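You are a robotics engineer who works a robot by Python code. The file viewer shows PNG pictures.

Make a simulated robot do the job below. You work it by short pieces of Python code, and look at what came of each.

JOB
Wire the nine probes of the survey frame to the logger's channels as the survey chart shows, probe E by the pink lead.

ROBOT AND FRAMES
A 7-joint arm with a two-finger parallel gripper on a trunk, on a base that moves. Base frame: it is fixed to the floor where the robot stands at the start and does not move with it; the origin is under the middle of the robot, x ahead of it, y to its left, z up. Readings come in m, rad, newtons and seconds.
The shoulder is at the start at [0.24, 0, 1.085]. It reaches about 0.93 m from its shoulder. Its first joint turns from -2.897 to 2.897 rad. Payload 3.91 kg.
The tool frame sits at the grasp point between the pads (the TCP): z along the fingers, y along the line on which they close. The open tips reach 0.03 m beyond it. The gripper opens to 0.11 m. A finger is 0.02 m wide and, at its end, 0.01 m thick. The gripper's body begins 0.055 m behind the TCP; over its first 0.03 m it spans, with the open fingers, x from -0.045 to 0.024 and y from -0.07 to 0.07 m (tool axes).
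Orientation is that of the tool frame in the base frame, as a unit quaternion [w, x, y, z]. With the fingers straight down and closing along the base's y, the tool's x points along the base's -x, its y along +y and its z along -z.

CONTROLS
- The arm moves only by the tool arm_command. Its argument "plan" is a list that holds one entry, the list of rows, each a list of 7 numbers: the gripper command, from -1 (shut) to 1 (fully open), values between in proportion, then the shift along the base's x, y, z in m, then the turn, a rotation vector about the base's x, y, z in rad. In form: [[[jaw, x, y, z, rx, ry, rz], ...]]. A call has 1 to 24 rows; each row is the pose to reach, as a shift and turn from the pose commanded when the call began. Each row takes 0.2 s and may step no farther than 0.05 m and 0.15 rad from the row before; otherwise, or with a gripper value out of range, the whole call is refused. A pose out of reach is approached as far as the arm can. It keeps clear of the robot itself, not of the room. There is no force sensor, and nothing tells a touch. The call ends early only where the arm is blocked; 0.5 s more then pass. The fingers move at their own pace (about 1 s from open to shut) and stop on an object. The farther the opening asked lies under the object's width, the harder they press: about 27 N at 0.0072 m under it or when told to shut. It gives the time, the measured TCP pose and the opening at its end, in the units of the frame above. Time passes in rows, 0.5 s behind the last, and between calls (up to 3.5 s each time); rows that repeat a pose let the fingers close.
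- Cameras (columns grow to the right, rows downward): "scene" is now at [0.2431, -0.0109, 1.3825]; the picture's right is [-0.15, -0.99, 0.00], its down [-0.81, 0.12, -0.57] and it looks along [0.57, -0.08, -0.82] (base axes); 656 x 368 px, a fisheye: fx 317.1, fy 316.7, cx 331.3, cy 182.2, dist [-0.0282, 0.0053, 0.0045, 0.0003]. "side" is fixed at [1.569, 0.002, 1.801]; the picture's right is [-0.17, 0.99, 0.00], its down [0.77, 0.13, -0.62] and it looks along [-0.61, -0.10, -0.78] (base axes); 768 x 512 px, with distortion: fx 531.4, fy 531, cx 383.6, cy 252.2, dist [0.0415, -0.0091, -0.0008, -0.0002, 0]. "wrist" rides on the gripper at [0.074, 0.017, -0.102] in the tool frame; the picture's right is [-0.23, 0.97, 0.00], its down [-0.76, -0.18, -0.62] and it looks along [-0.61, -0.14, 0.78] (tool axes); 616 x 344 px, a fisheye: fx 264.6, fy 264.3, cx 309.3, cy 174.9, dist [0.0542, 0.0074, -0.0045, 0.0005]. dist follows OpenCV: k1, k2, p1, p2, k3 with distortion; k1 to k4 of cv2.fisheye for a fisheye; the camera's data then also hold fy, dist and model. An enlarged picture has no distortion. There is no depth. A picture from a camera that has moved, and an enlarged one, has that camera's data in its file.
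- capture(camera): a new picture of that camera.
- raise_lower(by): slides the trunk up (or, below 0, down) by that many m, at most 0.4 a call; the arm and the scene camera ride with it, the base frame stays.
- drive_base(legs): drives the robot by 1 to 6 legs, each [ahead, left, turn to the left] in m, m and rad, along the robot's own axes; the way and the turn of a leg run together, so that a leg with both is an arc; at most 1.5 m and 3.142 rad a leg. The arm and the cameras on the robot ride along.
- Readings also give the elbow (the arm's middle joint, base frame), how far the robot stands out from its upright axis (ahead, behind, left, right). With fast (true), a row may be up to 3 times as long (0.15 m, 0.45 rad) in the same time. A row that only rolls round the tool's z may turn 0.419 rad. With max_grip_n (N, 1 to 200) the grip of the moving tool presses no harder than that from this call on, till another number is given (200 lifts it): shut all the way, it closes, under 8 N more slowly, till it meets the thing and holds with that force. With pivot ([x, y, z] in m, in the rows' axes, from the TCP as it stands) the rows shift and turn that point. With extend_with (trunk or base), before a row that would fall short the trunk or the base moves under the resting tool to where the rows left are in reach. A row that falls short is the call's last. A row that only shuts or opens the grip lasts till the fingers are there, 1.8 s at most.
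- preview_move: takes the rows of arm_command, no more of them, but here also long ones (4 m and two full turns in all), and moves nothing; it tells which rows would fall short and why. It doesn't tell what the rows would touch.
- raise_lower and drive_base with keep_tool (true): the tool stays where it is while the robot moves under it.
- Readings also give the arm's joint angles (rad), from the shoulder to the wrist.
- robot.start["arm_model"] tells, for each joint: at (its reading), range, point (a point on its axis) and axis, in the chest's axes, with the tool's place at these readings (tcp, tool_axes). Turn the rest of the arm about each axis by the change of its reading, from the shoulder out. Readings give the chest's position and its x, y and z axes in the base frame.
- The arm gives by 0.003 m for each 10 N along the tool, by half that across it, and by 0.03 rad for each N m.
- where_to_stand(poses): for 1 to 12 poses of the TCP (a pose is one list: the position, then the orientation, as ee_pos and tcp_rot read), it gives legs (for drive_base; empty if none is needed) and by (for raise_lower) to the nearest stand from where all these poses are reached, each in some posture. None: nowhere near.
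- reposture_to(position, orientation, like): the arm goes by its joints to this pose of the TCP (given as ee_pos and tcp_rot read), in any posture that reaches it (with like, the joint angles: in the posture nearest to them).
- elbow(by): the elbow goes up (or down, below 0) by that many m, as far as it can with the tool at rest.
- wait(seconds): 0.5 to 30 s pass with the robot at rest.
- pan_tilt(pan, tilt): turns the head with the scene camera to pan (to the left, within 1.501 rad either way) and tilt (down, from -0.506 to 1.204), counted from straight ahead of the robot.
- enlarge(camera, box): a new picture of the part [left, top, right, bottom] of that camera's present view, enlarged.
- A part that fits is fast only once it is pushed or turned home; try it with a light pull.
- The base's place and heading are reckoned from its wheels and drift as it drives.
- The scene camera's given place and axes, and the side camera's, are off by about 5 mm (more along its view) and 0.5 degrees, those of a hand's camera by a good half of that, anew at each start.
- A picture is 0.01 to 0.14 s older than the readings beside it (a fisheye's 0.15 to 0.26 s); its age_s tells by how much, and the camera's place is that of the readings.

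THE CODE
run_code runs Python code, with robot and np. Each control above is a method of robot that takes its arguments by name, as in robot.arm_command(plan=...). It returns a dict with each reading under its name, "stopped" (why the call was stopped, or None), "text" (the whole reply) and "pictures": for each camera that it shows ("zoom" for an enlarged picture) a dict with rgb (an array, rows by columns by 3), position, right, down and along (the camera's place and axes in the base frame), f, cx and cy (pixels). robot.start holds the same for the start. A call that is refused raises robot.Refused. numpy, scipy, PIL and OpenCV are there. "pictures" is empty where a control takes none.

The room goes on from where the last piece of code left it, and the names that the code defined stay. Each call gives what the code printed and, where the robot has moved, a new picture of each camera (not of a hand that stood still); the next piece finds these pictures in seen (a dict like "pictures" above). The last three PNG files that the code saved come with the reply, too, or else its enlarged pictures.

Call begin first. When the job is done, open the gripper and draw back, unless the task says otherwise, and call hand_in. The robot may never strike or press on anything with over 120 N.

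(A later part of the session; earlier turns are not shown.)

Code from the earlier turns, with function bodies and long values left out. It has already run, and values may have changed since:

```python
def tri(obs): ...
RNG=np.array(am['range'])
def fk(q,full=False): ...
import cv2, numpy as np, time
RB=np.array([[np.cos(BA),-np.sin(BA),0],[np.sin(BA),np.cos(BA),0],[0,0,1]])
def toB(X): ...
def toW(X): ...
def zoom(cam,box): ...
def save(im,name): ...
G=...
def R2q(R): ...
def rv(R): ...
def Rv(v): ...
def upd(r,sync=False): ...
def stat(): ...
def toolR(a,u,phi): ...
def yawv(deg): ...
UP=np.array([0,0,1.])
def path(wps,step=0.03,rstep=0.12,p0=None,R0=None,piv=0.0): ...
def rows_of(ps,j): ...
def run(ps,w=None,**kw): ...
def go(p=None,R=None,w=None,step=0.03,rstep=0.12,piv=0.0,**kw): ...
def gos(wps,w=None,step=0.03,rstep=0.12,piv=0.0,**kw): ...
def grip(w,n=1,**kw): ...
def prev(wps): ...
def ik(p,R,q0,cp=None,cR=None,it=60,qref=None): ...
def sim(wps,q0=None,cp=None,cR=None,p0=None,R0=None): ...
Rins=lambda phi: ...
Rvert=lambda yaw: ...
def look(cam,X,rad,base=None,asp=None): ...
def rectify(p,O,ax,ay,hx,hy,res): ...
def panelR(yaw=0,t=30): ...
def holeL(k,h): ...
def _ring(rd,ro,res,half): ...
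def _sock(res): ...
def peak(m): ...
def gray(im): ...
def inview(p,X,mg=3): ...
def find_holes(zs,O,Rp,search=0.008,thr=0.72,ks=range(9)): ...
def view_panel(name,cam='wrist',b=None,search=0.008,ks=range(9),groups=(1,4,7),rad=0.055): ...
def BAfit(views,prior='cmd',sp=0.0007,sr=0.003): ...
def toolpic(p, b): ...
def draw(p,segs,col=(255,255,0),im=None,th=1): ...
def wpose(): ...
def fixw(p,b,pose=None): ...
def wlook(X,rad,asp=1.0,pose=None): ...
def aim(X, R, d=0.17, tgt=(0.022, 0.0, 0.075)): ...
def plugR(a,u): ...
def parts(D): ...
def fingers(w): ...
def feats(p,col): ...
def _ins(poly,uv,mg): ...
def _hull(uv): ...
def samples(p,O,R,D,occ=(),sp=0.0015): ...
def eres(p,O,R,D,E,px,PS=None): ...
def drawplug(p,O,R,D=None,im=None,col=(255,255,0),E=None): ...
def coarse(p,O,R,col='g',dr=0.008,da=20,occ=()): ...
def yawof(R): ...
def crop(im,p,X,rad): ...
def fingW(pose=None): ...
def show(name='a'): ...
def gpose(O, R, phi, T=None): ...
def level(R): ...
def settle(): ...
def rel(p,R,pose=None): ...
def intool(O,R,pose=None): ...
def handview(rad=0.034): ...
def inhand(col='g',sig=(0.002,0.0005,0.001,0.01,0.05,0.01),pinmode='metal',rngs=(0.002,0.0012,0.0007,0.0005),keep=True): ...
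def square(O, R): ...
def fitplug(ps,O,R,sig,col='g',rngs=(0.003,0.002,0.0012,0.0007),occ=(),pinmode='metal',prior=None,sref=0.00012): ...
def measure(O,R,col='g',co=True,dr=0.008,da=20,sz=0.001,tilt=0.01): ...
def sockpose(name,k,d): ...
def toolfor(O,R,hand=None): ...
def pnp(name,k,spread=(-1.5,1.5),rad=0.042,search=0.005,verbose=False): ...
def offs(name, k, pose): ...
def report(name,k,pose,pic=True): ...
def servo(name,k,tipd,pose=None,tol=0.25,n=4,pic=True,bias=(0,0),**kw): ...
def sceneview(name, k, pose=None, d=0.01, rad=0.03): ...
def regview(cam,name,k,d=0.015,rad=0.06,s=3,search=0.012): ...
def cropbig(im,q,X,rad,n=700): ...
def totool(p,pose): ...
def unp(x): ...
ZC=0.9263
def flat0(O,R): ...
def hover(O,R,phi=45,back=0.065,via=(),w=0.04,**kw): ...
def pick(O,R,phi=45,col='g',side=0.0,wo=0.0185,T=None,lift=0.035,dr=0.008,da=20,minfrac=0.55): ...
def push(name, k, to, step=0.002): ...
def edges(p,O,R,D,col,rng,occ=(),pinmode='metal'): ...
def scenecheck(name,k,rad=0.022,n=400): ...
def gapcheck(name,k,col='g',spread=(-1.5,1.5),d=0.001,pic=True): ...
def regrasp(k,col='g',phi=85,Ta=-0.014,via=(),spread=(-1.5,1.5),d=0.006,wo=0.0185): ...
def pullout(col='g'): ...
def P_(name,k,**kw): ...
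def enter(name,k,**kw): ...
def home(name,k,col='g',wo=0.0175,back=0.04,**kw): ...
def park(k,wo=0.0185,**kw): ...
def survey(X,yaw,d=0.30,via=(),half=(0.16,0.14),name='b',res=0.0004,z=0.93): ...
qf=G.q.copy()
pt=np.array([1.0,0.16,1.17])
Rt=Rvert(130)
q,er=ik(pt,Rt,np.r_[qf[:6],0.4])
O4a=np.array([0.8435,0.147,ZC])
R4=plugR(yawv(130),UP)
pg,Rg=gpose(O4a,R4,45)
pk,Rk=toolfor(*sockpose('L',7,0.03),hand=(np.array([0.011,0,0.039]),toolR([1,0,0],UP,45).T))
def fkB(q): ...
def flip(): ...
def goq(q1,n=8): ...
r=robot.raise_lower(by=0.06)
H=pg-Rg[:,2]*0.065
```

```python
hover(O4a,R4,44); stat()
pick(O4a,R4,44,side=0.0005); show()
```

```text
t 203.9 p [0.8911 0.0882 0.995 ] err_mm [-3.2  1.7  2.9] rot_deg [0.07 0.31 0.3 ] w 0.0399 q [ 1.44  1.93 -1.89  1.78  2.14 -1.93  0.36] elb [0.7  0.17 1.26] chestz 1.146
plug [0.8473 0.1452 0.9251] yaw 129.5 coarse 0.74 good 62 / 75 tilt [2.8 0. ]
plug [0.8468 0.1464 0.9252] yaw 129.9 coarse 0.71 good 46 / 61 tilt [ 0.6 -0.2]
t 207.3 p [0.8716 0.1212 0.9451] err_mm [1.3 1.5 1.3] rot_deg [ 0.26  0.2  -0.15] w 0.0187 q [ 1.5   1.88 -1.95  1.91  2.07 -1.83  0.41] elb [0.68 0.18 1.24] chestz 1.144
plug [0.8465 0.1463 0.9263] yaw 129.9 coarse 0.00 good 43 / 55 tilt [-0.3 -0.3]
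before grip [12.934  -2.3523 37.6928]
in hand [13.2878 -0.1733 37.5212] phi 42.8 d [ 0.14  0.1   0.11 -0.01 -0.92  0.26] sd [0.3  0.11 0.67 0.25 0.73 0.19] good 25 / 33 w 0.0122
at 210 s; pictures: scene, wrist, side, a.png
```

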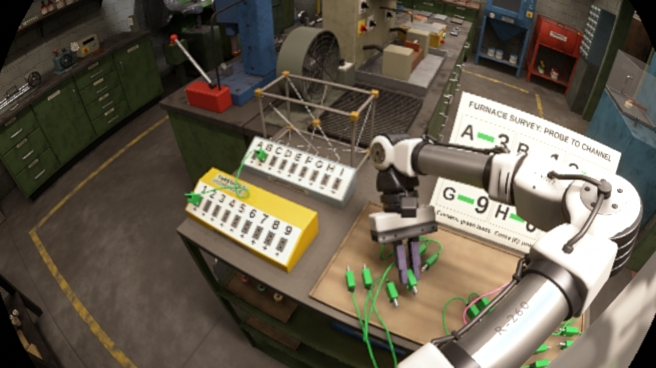

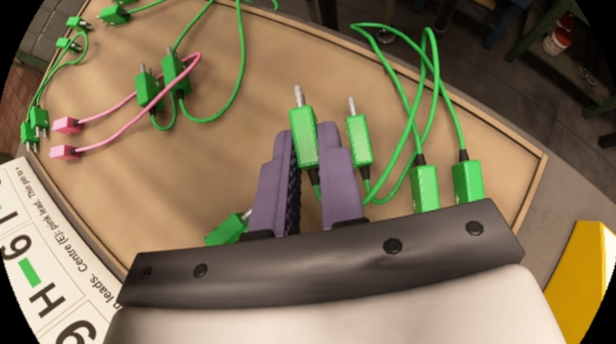

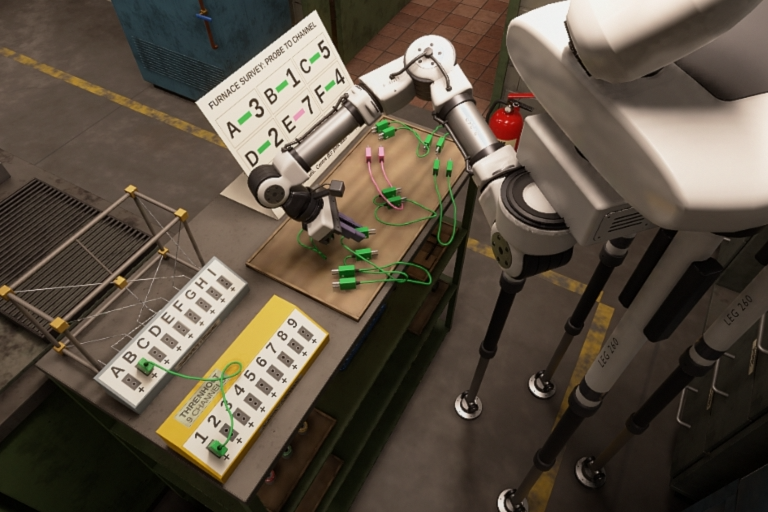

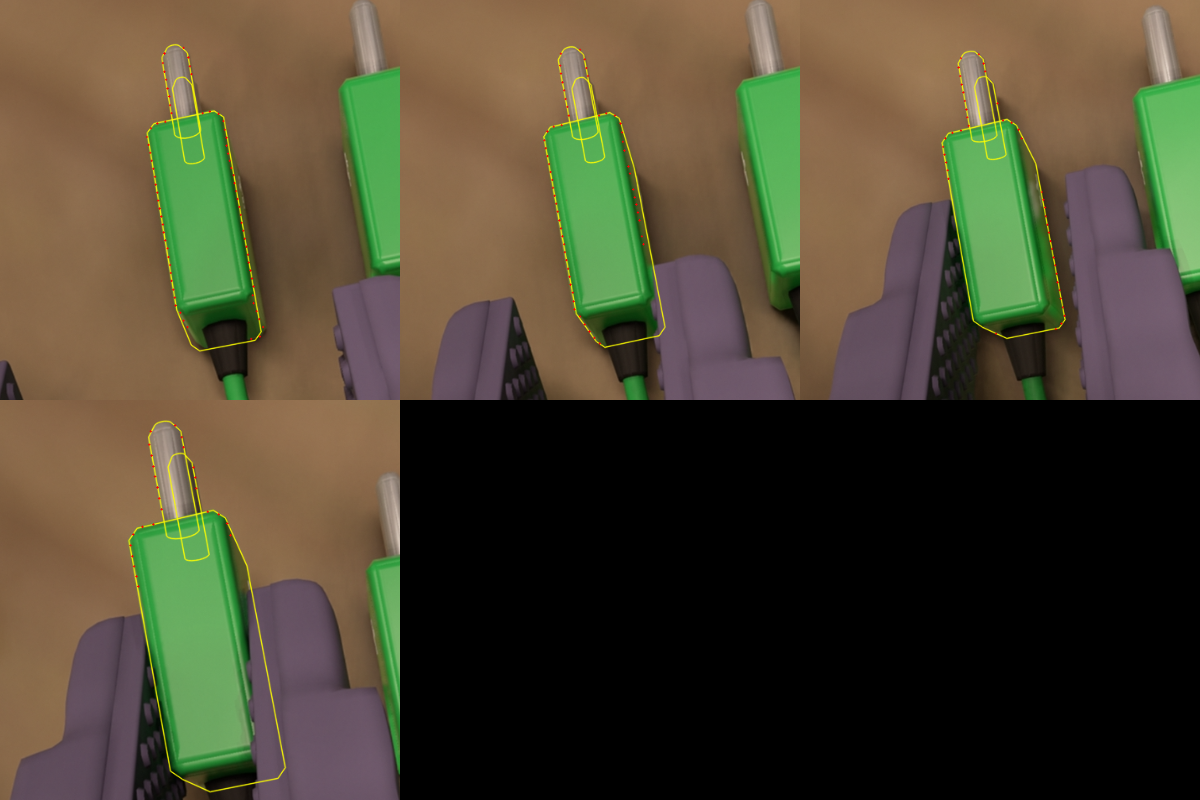

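```python
lib17 = r'''
def pick(O,R,phi=45,col='g',side=0.0,wo=0.0185,T=None,lift=0.035,dr=0.008,da=20,minfrac=0.45,near=0.033):
    O,R,I=measure(*flat0(O,R),col,dr=dr,da=da,sz=0.0007); G.ims.pop()
    if T is None: T=np.array([-0.014,side,-0.0025])
    def approach(b0,b1,**kw):
        p,Rt=gpose(*flat0(O,R),phi,T); p,Rt=rel(p,Rt); gos([(p-Rt[:,2]*b0,Rt),(p-Rt[:,2]*b1,Rt)],**kw); settle()
    grip(wo,1); approach(0.065,near,step=0.015)
    O,R,I=measure(O,R,col,dr=0.004,da=4,sz=0.0007)
    if I['good']<minfrac*I['tot']: show(); raise RuntimeError('poor fit')
    approach(near+0.012,0,step=0.012); stat()
    O,R,I=measure(O,R,col,dr=0.003,da=0,sz=0.0007)
    Oh,Rh=intool(O,R); print('before grip',Oh*1e3); G.hand=square(Oh,Rh); G.hand_prior=G.hand
    grip(0.0,2,max_grip_n=25)
    go(G.p+[0,0,lift],step=0.012); settle()
    if not 0.0105<G.w<0.0135: show(); raise RuntimeError('odd width %f'%G.w)
    inhand(col,sig=(0.002,0.00015,0.001,0.005,0.015,0.005))
    return O,R
def servo(name,k,tipd,pose=None,tol=0.5,n=4,pic=True,bias=(0,0),up=0.005,**kw):
    N=G.pan[name][1][:,2]
    for i in range(n):
        if pose is None: pose=P_(name,k,**kw)
        O,R=sockpose(name,k,G.dim[3]+tipd); O=O+G.pan[name][1]@[bias[0]*1e-3,bias[1]*1e-3,0]
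        p,Rt=rel(*toolfor(O,R),pose)
        if np.linalg.norm(rv(Rt@G.R.T))<0.012:
            tip=G.hand[0]+G.hand[1]@[G.dim[3],0,0]; p=G.p+(O+R@[G.dim[3],0,0])-(pose[0]+pose[1]@tip); Rt=G.R
        gos([(p+N*max(up,(G.p-p)@N),Rt),(p,Rt)],step=0.008); settle()
        pose=P_(name,k,**kw); o,a=report(name,k,pose,False)
        if np.hypot(o[0]-bias[0],o[1]-bias[1])<tol and abs(o[2]-tipd*1e3)<1.5: break
    if pic: report(name,k,pose)
    return pose
def scenecheck(name,k,rad=0.022,n=400,raw=False):
    tp,tR=G.pose; q=regview('scene',name,k); X=tp+tR@G.hand[0]
    G.ims.append(cropbig(drawplug(q,X,tR@G.hand[1]),q,X,rad,n))
    if raw: G.ims.append(cropbig(q['rgb'],q,X,rad,n))
'''
exec(lib17)
k=7; sp=dict(spread=(-2,1))
p,Rt=toolfor(*sockpose('L',k,0.030))
W=[(G.p+[0.01,0.01,0.07],toolR(yawv(135),UP,30)),([0.99,0.18,1.08],toolR(yawv(200),UP,10)),(p+[0,0.01,0.04],Rt),(p,Rt)]
sim(W); gos(W,step=0.022,rstep=0.1); settle(); stat()
servo('L',k,0.003,None,**sp); scenecheck('L',k,raw=True); show()
```

```text
[0.88  0.13  1.049] q [ 1.7   2.03 -1.62  2.06  2.14 -1.81  0.35] err 0.0 elb [0.65 0.24 1.3 ] wr [0.95 0.06 1.23]
[0.99 0.18 1.08] q [ 1.6   1.92 -1.26  2.33  1.98 -1.71 -0.31] err 0.0 elb [0.66 0.21 1.28] wr [1.02 0.19 1.28]
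[1.14  0.196 1.06 ] q [ 1.15  1.61 -1.3   2.01  2.03 -1.75 -1.35] err 0.0 elb [0.79 0.12 1.17] wr [1.14 0.14 1.26]
[1.14  0.186 1.02 ] q [ 1.17  1.56 -1.37  2.01  1.95 -1.71 -1.39] err 0.0 elb [0.78 0.12 1.15] wr [1.14 0.13 1.22]
t 217.5 p [1.1396 0.1896 1.0191] err_mm [-0.2  3.2 -0.4] rot_deg [-0.16 -0.03 -0.24] w 0.0122 q [ 1.17  1.59 -1.39  2.02  1.97 -1.68 -1.4 ] elb [0.78 0.12 1.16] chestz 1.143
tip [0.53 0.39 2.54] ang [ 0.1 -0.2 -0.2] holes 8 rms 0.03 sd [0.11 0.08 0.24]
tip [0.27 0.03 4.3 ] ang [ 0.1 -0.2 -0.2] holes 8 rms 0.02 sd [0.11 0.08 0.24]
tip [0.27 0.03 4.3 ] ang [ 0.1 -0.2 -0.2] holes 8 rms 0.02 sd [0.11 0.08 0.24]
scene reg [(4, 0), (4, 1), (5, 0), (5, 1), (7, 1), (8, 0), (8, 1)] [-0.8489  0.7725 -0.9896] [0.1348 0.0616 0.1288]
at 220 s; pictures: scene, wrist, side, a.png
```

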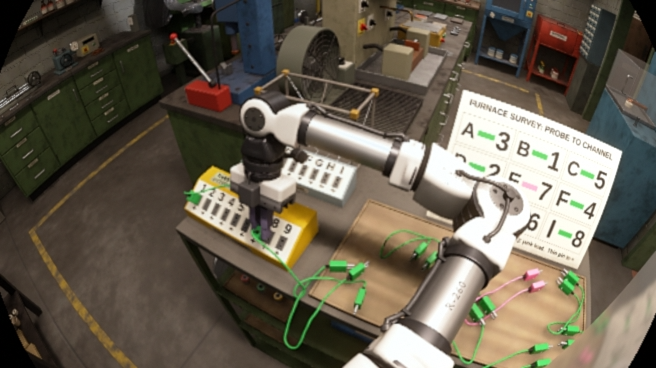

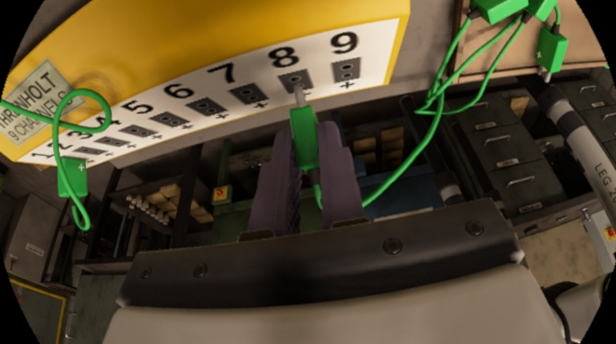

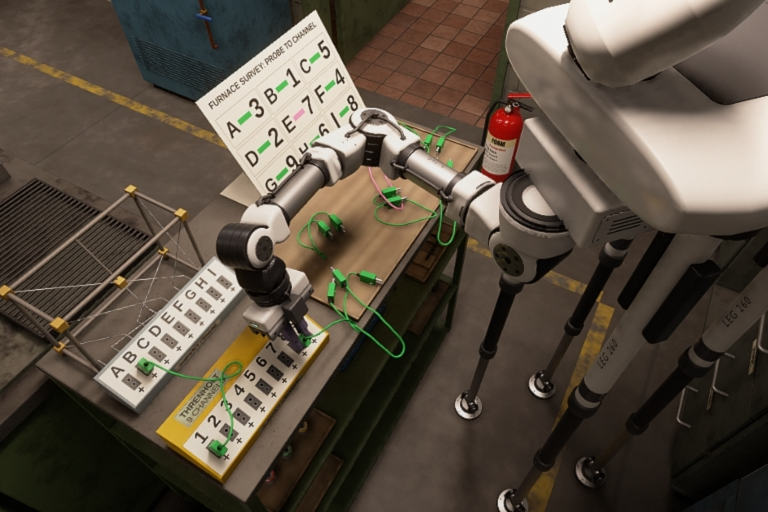

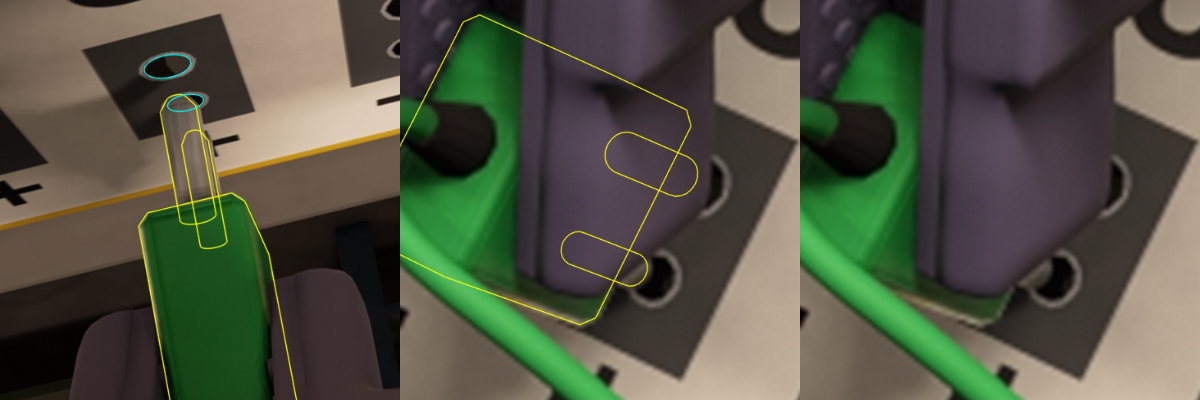

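```python
park(k,**sp)
survey((0.98,0.21),-100,via=[(G.p+[0,0,0.04],None)],half=(0.16,0.14),d=0.28); stat()
save(zoom('side',[290,250,430,370]),'a')
save(look('scene',[1.0,0.22,0.92],0.15,asp=0.8),'c')
```

```text
cmd 5.5 tip [-0.3   0.03 -4.74] ang [-0.1 -0.4 -0.2] holes 8 rms 0.03 sd [0.11 0.07 0.23]
tip [-0.24 -0.01 -9.46] ang [-0.1 -0.3 -0.1] holes 8 rms 0.03 sd [0.11 0.07 0.22]
t 228.7 p [0.9761 0.2428 1.0944] err_mm [ 0.2  2.4 -1.5] rot_deg [-0.22  0.02  0.02] w 0.1103 q [ 1.7   1.8  -1.03  2.56  2.01 -1.71 -1.2 ] elb [0.63 0.22 1.25] chestz 1.147
at 229 s; pictures: scene, wrist, side, b.png, a.png, c.png
```

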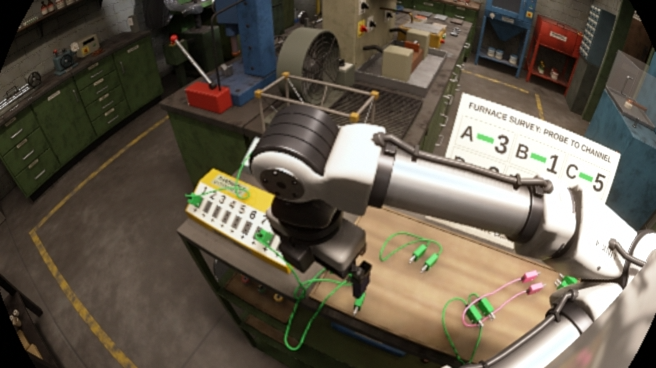

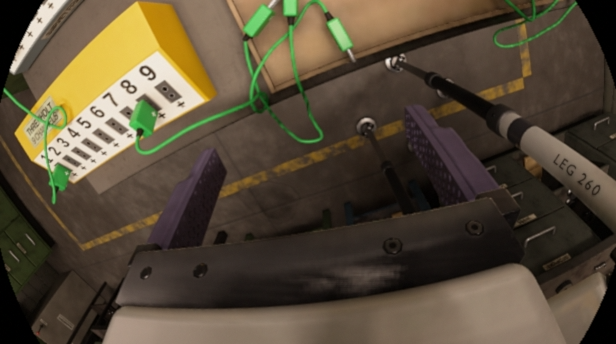

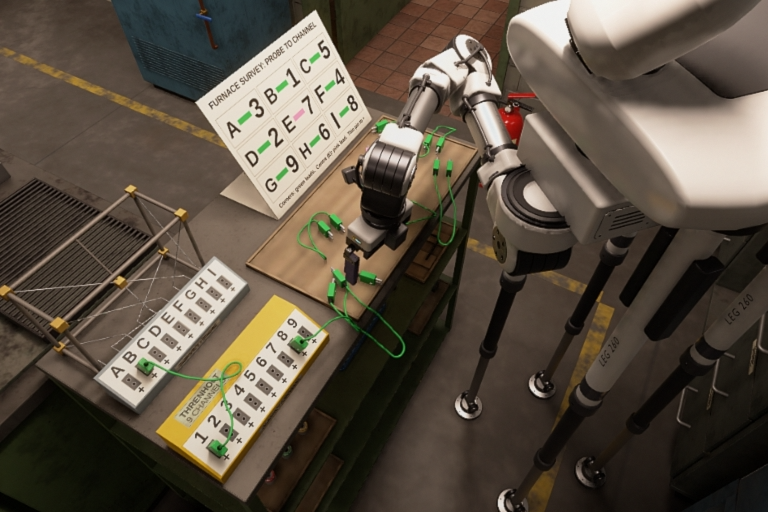

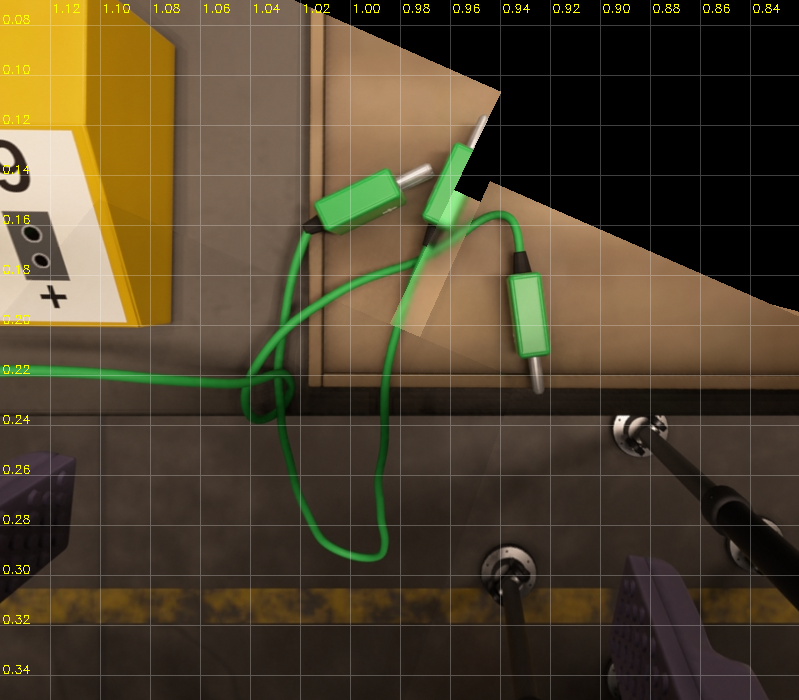

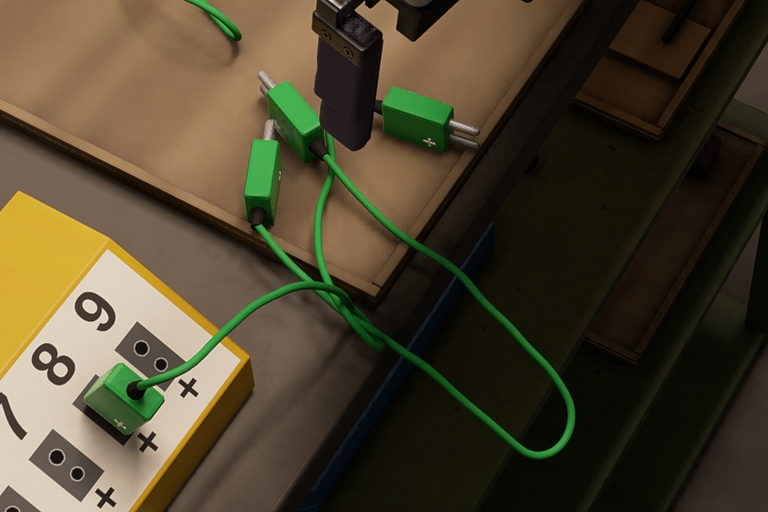

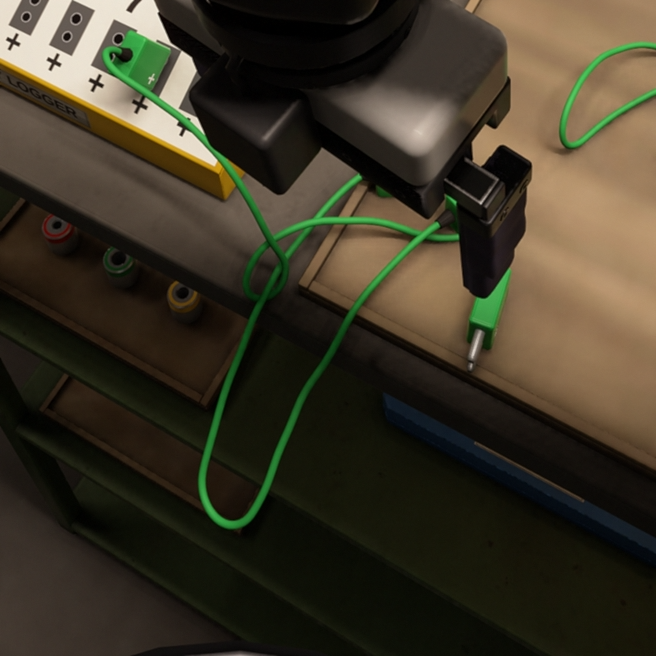

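```python
X=np.array([1.01,0.19,0.92])
R=Rvert(-95); go(aim(X,R,0.23,tgt=(0.012,0,0.075)),R); settle(); stat()
save(wlook(X,0.075),'a'); T1=wlook(X,0.075)
X2=np.array([1.03,0.22,0.915]); R=Rv([0,0,np.radians(0)])@Rvert(-20+360)
gos([([1.04,0.17,1.07],Rvert(-55))]); R=Rvert(-35); R=Rv(R[:,1]*np.radians(-15))@R
go(aim(X2,R,0.21,tgt=(0.012,0,0.075)),R); settle(); stat()
T2=wlook(X2,0.05); save(T2,'b')
go([1.12,0.08,1.16],Rvert(-70)); stat()
save(np.hstack([look('scene',[1.01,0.2,0.92],0.07,asp=1)['rgb'][:512,:],zoom('side',[318,268,384,340])['rgb'][:,100:668]]),'c')
```

```text
t 230.4 p [1.0062 0.1877 1.0344] err_mm [ 0.2 -0.7  0.5] rot_deg [0.   0.   0.35] w 0.1103 q [ 1.6   1.68 -1.32  2.4   1.83 -1.66 -1.4 ] elb [0.64 0.19 1.2 ] chestz 1.15
t 233.8 p [1.0448 0.21   1.0099] err_mm [-0.5  3.2  1.7] rot_deg [-0.13  0.16 -0.02] w 0.1103 q [ 1.34  1.73 -1.47  2.26  1.94 -1.73 -2.33] elb [0.73 0.14 1.21] chestz 1.15
t 235.8 p [1.1191 0.081  1.1624] err_mm [-0.9  1.   2.4] rot_deg [-0.06  0.15  0.16] w 0.1103 q [ 1.23  1.96 -1.3   1.75  2.   -1.75 -2.04] elb [0.77 0.16 1.29] chestz 1.147
at 236 s; pictures: scene, wrist, side, a.png, b.png, c.png
```

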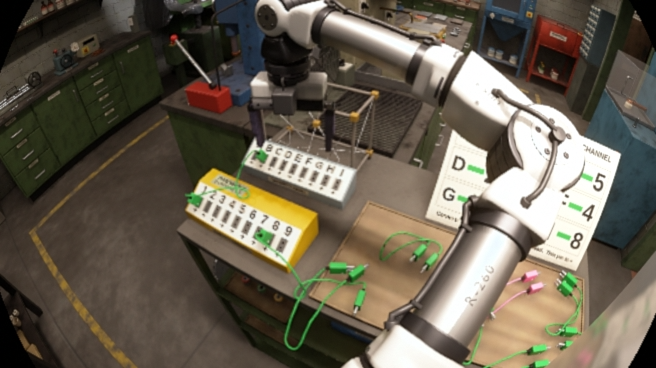

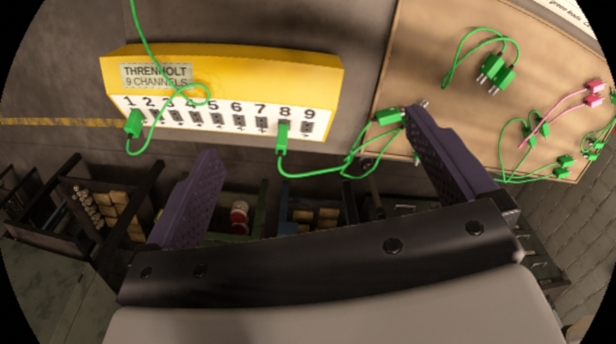

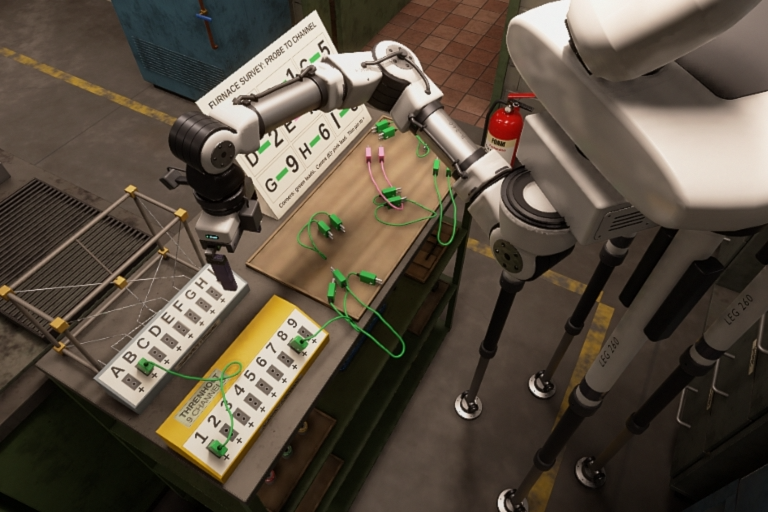

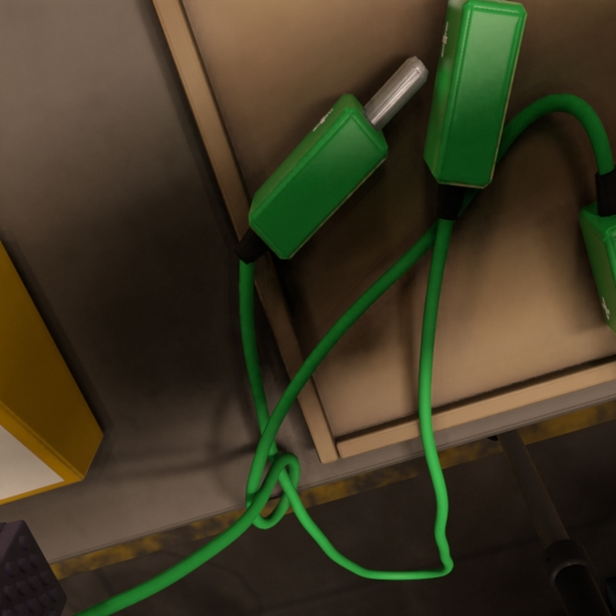

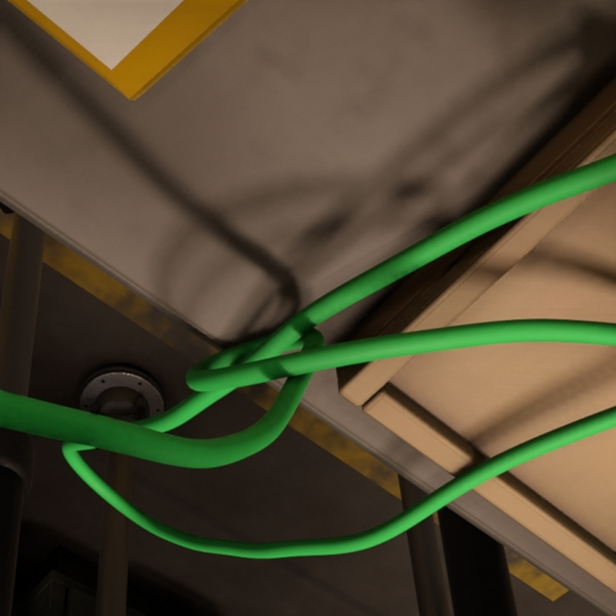

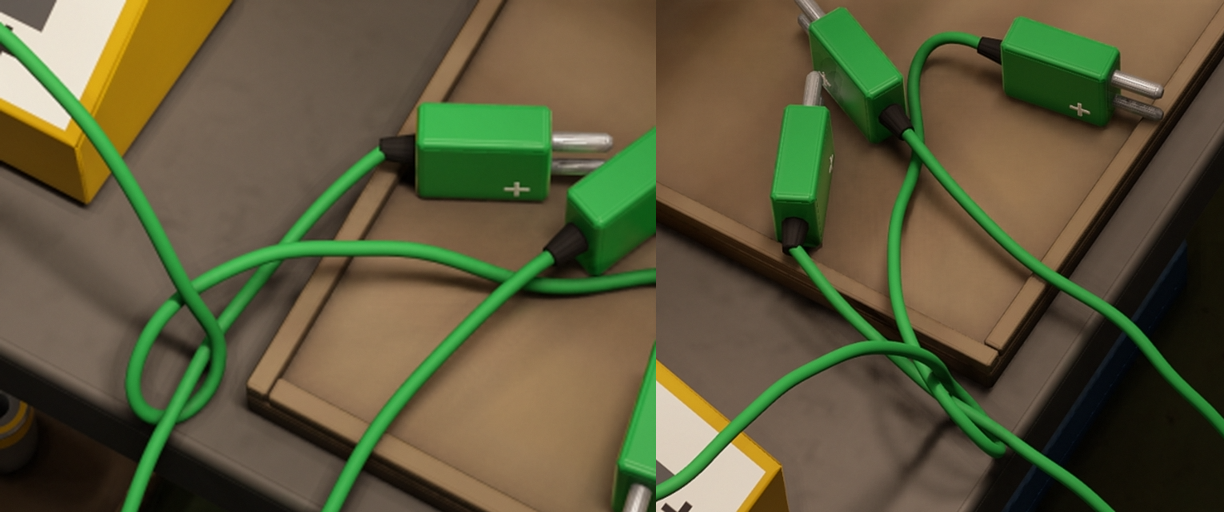

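```python
PL={}
for nm,O,y in (('3a',(0.981,0.146),-158),('3b',(0.953,0.130),-115),('4b',(0.926,0.212),95)):
    O=np.array([*O,ZC]); R=plugR(yawv(y),UP); p=T1 if nm!='4b' else G.sv[-1]
    cand=[q for q in [T1]+G.sv[1:] if inview(q,np.array([O+R@[0.015,0,0],O+R@[-0.033,0,0]]),5).all()]
    if cand:
        s,O,R=coarse(cand[0],O,R,'g',0.008,20); O,R,I=fitplug(cand[0],O,R,(.01,.01,.001,.02,.02,.3)); print(nm,O,yawof(R),I['good'],I['tot'],I['x'][3:5]*57)
    else: print(nm,'not in view')
    PL[nm]=flat0(O,R)
q=np.zeros(7); q[3]=2.566; P=fk(q,True)[2]; print('min wrist dist',np.linalg.norm(P[5]-P[1]))
sh=G.cp+G.cR@[0.1,0,0]; print(sh)
for nm,(O,R) in PL.items():
    for phi in (40,45):
        pg,Rg=gpose(O,R,phi); w0=pg-Rg[:,2]*0.205; w1=pg-Rg[:,2]*0.27
        print(nm,phi,w0,np.linalg.norm(w0-sh).round(3),np.linalg.norm(w1-sh).round(3))
```

```text
3a [0.98   0.1428 0.9281] -154.3239590006607 64 93 [ 0.6383 -0.1462]
3b not in view
4b [0.9264 0.2118 0.9258] 97.42281658052738 80 80 [1.4778 1.2253]
min wrist dist 0.27194237705982666
[0.8704 0.4727 1.1466]
3a 40 [1.1279 0.2139 1.1038] 0.368 0.381
3a 45 [1.1415 0.2204 1.09  ] 0.375 0.39
3b 40 [1.0223 0.2787 1.1038] 0.25 0.231
3b 45 [1.0287 0.2924 1.09  ] 0.247 0.226
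4b 40 [0.9475 0.0492 1.1038] 0.433 0.472
4b 45 [0.9495 0.0342 1.09  ] 0.449 0.492
at 236 s; pictures: none, as the robot has not moved
```

```python
lib18 = r'''
def shiftbase(de,dn=0.0,dyaw=0.0):
    c0,R0=G.cp.copy(),G.cR.copy(); v=R0.T@np.array([de,dn,0]); legs=[[float(v[0]),float(v[1]),0.0]] if (de or dn) else []
    if dyaw: legs.append([0,0,float(np.radians(dyaw))])
    r=robot.drive_base(legs=legs); upd(r); Q=Rv([0,0,rv(G.cR@R0.T)[2]]); z=G.p[2]
    G.p=G.cp+Q@(G.p-c0); G.p[2]=z; G.R=Q@G.R
    print('drove',r['stopped'],G.cp-c0,'base',toB(list(r['robot x, y, heading'][:2])+[0]),np.degrees(r['robot x, y, heading'][2])+20); stat()
def rereg(views):
    # views: list of (believed pose, pose from the holes); shifts both panels in the plane
    dy=np.mean([rv(a[1]@b[1].T)[2] for a,b in views])
    d=np.mean([a[0]-b[0] for a,b in views],0); print('rereg',d*1e3,np.degrees(dy)); d[2]=0
    for n in 'LF': G.pan[n]=(G.pan[n][0]+d,G.pan[n][1])
    return d
'''
exec(lib18)
shiftbase(-0.07)
vs=[]
for p,R,nm,kk in (([1.19,0.16,1.11],Rins(65),'L',5),([1.17,0.05,1.08],Rins(90),'F',5),([1.14,0.16,1.10],Rins(65),'L',6)):
    go(p,R); settle(); ps=pnp(nm,kk,spread=(-2,0,2),search=0.013); print(G.pn['n'],(wpose()[0]-ps[0])*1e3,np.degrees(rv(wpose()[1]@ps[1].T))); vs.append((wpose(),ps)); stat()
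d=rereg(vs)
PL={k_:(O+d,R) for k_,(O,R) in PL.items()}
```

```text
drove None [-0.0698  0.0015  0.0003] base [0.6236 0.6345 0.    ] -42.16592077169432
t 237.3 p [1.0503 0.0814 1.1615] err_mm [-0.5 -0.5  1.5] rot_deg [-0.1   0.05  0.09] w 0.1103 q [ 1.23  1.96 -1.3   1.75  2.   -1.74 -2.04] elb [0.71 0.16 1.29] chestz 1.147
12 [ 0.7975  1.0663 -0.3515] [ 0.0166 -0.0687 -0.0372]
t 239.5 p [1.1887 0.157  1.1106] err_mm [-1.3 -3.   0.6] rot_deg [0.01 0.28 0.26] w 0.1103 q [ 0.84  1.94 -1.44  1.74  1.87 -1.65 -1.39] elb [0.83 0.14 1.28] chestz 1.146
14 [0.8526 1.0815 0.7406] [ 0.0074 -0.0136  0.012 ]
t 241.2 p [1.167  0.0489 1.0811] err_mm [-3.  -1.1  1.1] rot_deg [0.01 0.22 0.05] w 0.1103 q [ 0.91  1.91 -1.55  1.8   1.39 -1.6  -1.42] elb [0.81 0.13 1.27] chestz 1.147
10 [2.275  1.2039 0.2399] [ 0.0335 -0.1031 -0.0168]
t 242.9 p [1.1378 0.158  1.1005] err_mm [-2.2 -2.   0.5] rot_deg [-0.24  0.32  0.26] w 0.1103 q [ 0.97  1.84 -1.34  1.89  1.81 -1.72 -1.35] elb [0.78 0.13 1.25] chestz 1.146
rereg [1.3084 1.1173 0.2097] -0.013997424133650878
at 243 s; pictures: scene, wrist, side, 629_zoom.png, 630_zoom.png, 631_zoom.png
```

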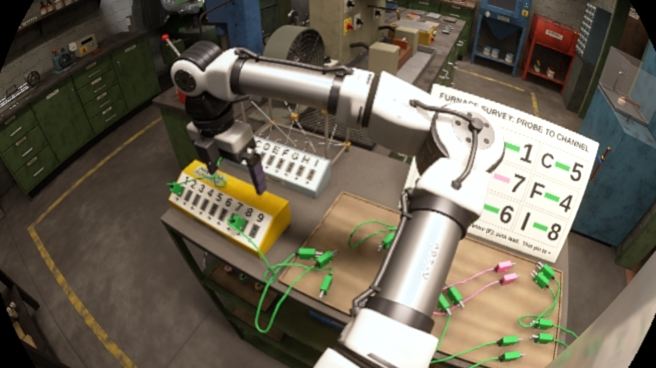

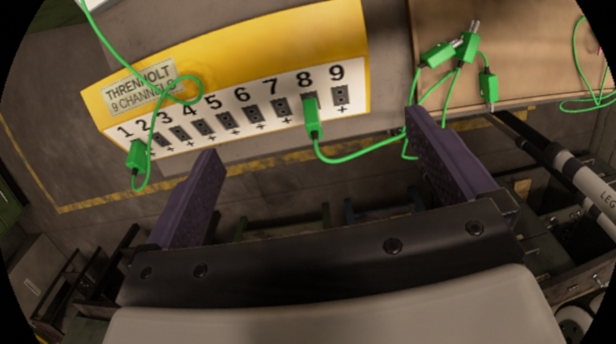

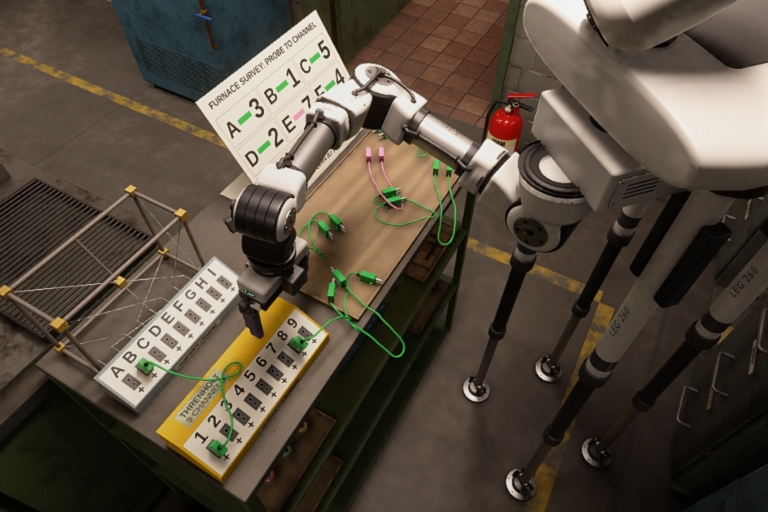

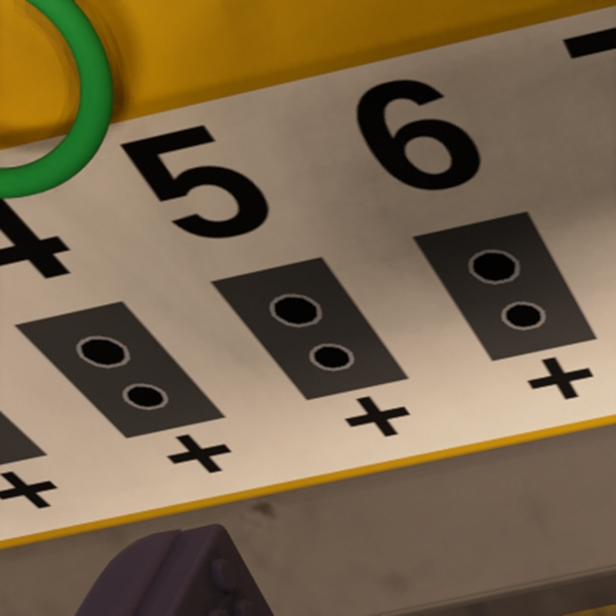

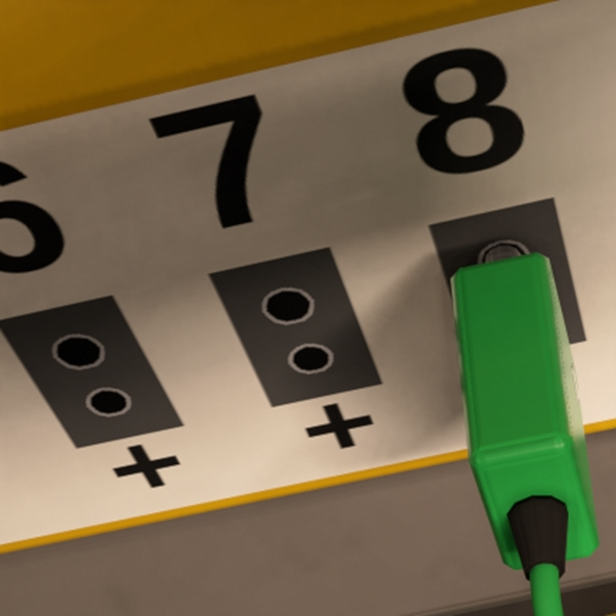

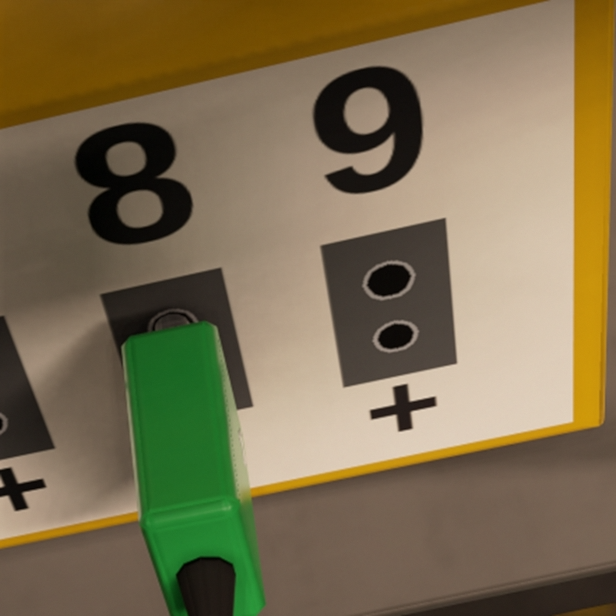

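```python
G.p=G.p+[-0.0016,-0.0015,0.0005]
for n in 'LF': G.pan[n]=(G.pan[n][0]+[-0.0008,-0.0008,0],G.pan[n][1])
print('rim corner',tri([(T1,322,462),(T2,342,393)]))
lib19 = r'''
def vpose(O,R,T,rev=False,lean=0):
    a=R[:,0]*(-1 if rev else 1); Rt=toolR(a,UP,lean); return O+R@np.asarray(T)-Rt[:,2]*0.03,Rt
def vhover(O,R,T=(-0.016,0,-0.004),rev=False,via=(),back=0.07,w=0.04):
    p,Rt=vpose(O,R,T,rev); gos(list(via)+[(p+UP*(back+0.02),Rt),(p+UP*back,Rt)],w=w); settle()
def vpick(O,R,T=(-0.016,0,-0.004),rev=False,col='g',wo=0.0185,lift=0.02,dr=0.008,da=20,minfrac=0.45,near=0.03,tilt=0.01):
    O,R,I=measure(*flat0(O,R),col,dr=dr,da=da,sz=0.0007,tilt=tilt)
    if I['good']<minfrac*I['tot']: show(); raise RuntimeError('poor fit')
    def approach(b0,b1,**kw):
        p,Rt=rel(*vpose(*flat0(O,R),T,rev)); gos([(p+UP*b0,Rt),(p+UP*b1,Rt)],**kw); settle()
    grip(wo,1); approach(0.065,near,step=0.015)
    O,R,I=measure(O,R,col,dr=0.004,da=4,sz=0.0007,tilt=tilt)
    if I['good']<0.35*I['tot']: show(); raise RuntimeError('poor fit')
    approach(near+0.012,0,step=0.012); stat()
    O,R,I=measure(O,R,col,dr=0.003,da=0,sz=0.0007,tilt=tilt)
    Oh,Rh=intool(*flat0(O,R)); print('before grip',Oh*1e3); G.hand=square(Oh,Rh); G.zgrasp=G.p[2]
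    grip(0.0,2,max_grip_n=25); go(G.p+UP*lift,step=0.01)
    if not 0.0105<G.w<0.0135: show(); raise RuntimeError('odd width %f'%G.w)
    return flat0(O,R)
def vplace(O,yaw,via=(),h=0.02,wo=0.0185,col='g',rise=0.06,step=0.015):
    # via: list of (e,n,height above the tray,yaw) for the plug
    def tp(e_,n_,hh,y): return toolfor(np.array([e_,n_,ZC+hh]),plugR(yawv(y),UP))
    gos([tp(*v) for v in via]+[tp(O[0],O[1],h,yaw)],step=step,rstep=0.1)
    p,Rt=tp(O[0],O[1],0,yaw); p[2]=G.zgrasp-0.0012; go(p,Rt,step=0.006); grip(wo,2); go(G.p+UP*rise,step=0.012); settle()
    O,R,I=measure(np.array([O[0],O[1],ZC]),plugR(yawv(yaw),UP),col,dr=0.006,da=12,sz=0.0007); return flat0(O,R)
'''
exec(lib19)
Th=(-0.021,0,0.0)
vhover(*PL['3a'],Th,via=[([1.05,0.15,1.09],Rvert(-130))]); stat()
O,R,I=measure(*PL['3a'],sz=0.002,tilt=0.1); PL['3a']=(O,R)
O,R,I=measure(*PL['3b'],sz=0.001,tilt=0.05); PL['3b']=flat0(O,R)
show()
```

```text
rim corner (array([1.0184, 0.2245, 0.9184]), [0.0007, 0.0007])
t 246.0 p [0.999  0.1548 1.0272] err_mm [-1.2  1.8  0.9] rot_deg [ 0.04 -0.11  0.28] w 0.0393 q [ 1.41  1.81 -1.43  2.21  1.84 -1.54 -0.38] elb [0.64 0.16 1.23] chestz 1.146
plug [0.9816 0.143  0.9255] yaw -154.0 coarse 0.74 good 70 / 87 tilt [-0.3  0. ]
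plug [0.9522 0.13   0.9259] yaw -114.6 coarse 0.68 good 64 / 93 tilt [-0.9 -0.5]
at 246 s; pictures: scene, wrist, side, a.png
```

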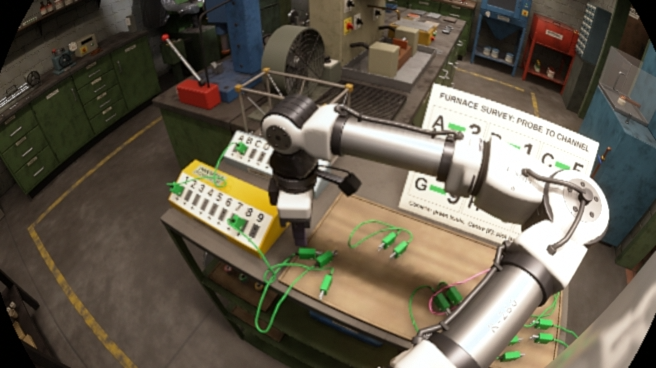

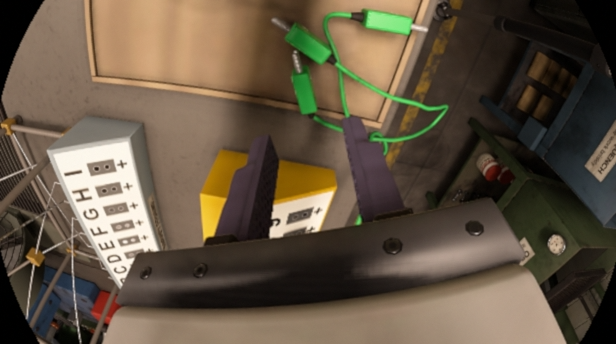

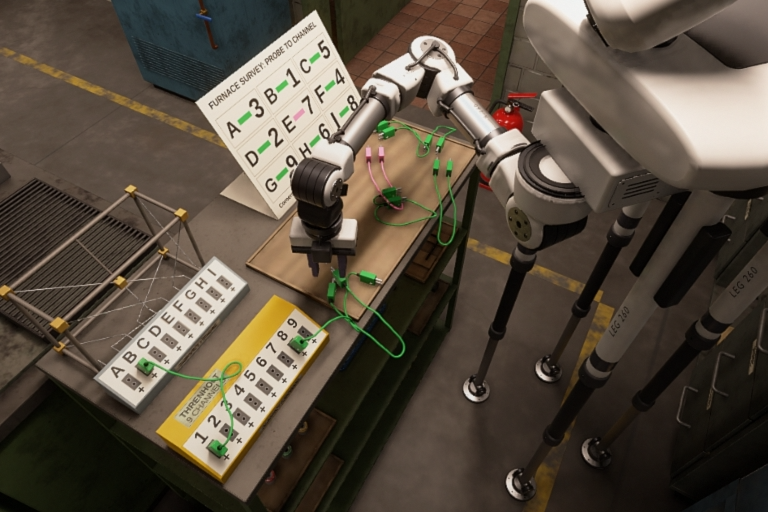

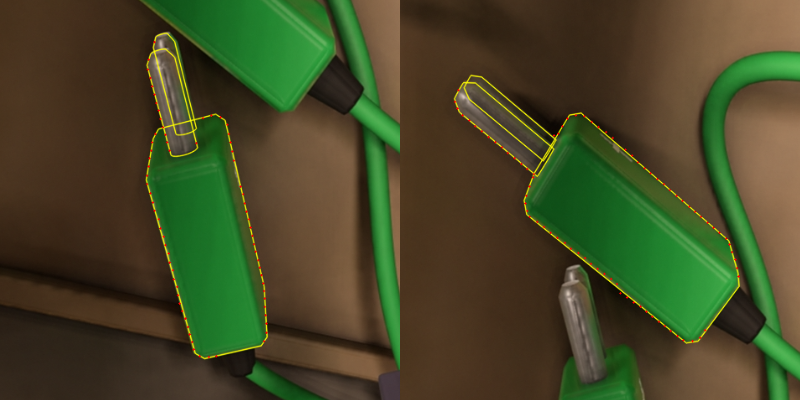

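```python
Th=(-0.021,0,-0.002)
vpick(*PL['3a'],Th,lift=0.008,dr=0.003,da=4)
PL['3a']=vplace((0.9935,0.124),-105,h=0.008)
O,R,I=measure(*PL['3b'],sz=0.001,tilt=0.05); PL['3b']=flat0(O,R)
show(); save(wlook([0.99,0.17,0.92],0.07),'b')
```

```text
plug [0.9815 0.143  0.9259] yaw -154.0 coarse 0.73 good 69 / 87 tilt [-0.3  0. ]
plug [0.98   0.1425 0.926 ] yaw -153.8 coarse 0.72 good 61 / 77 tilt [ 0. -0.]
t 250.5 p [0.998  0.1528 0.9564] err_mm [-0.6  2.1  2.6] rot_deg [ 0.01 -0.03  0.27] w 0.0184 q [ 1.4   1.73 -1.6   2.24  1.67 -1.45 -0.37] elb [0.64 0.15 1.2 ] chestz 1.147
plug [0.9805 0.1422 0.926 ] yaw -153.7 coarse 0.64 good 42 / 60 tilt [-0.2 -0. ]
before grip [20.2387 -0.6627 28.8175]
plug [0.991  0.1261 0.9259] yaw -115.1 coarse 0.71 good 74 / 78 tilt [-0.   0.1]
plug [0.9516 0.1296 0.9261] yaw -115.2 coarse 0.66 good 75 / 89 tilt [ 0.7 -0.1]
at 258 s; pictures: scene, wrist, side, a.png, b.png
```

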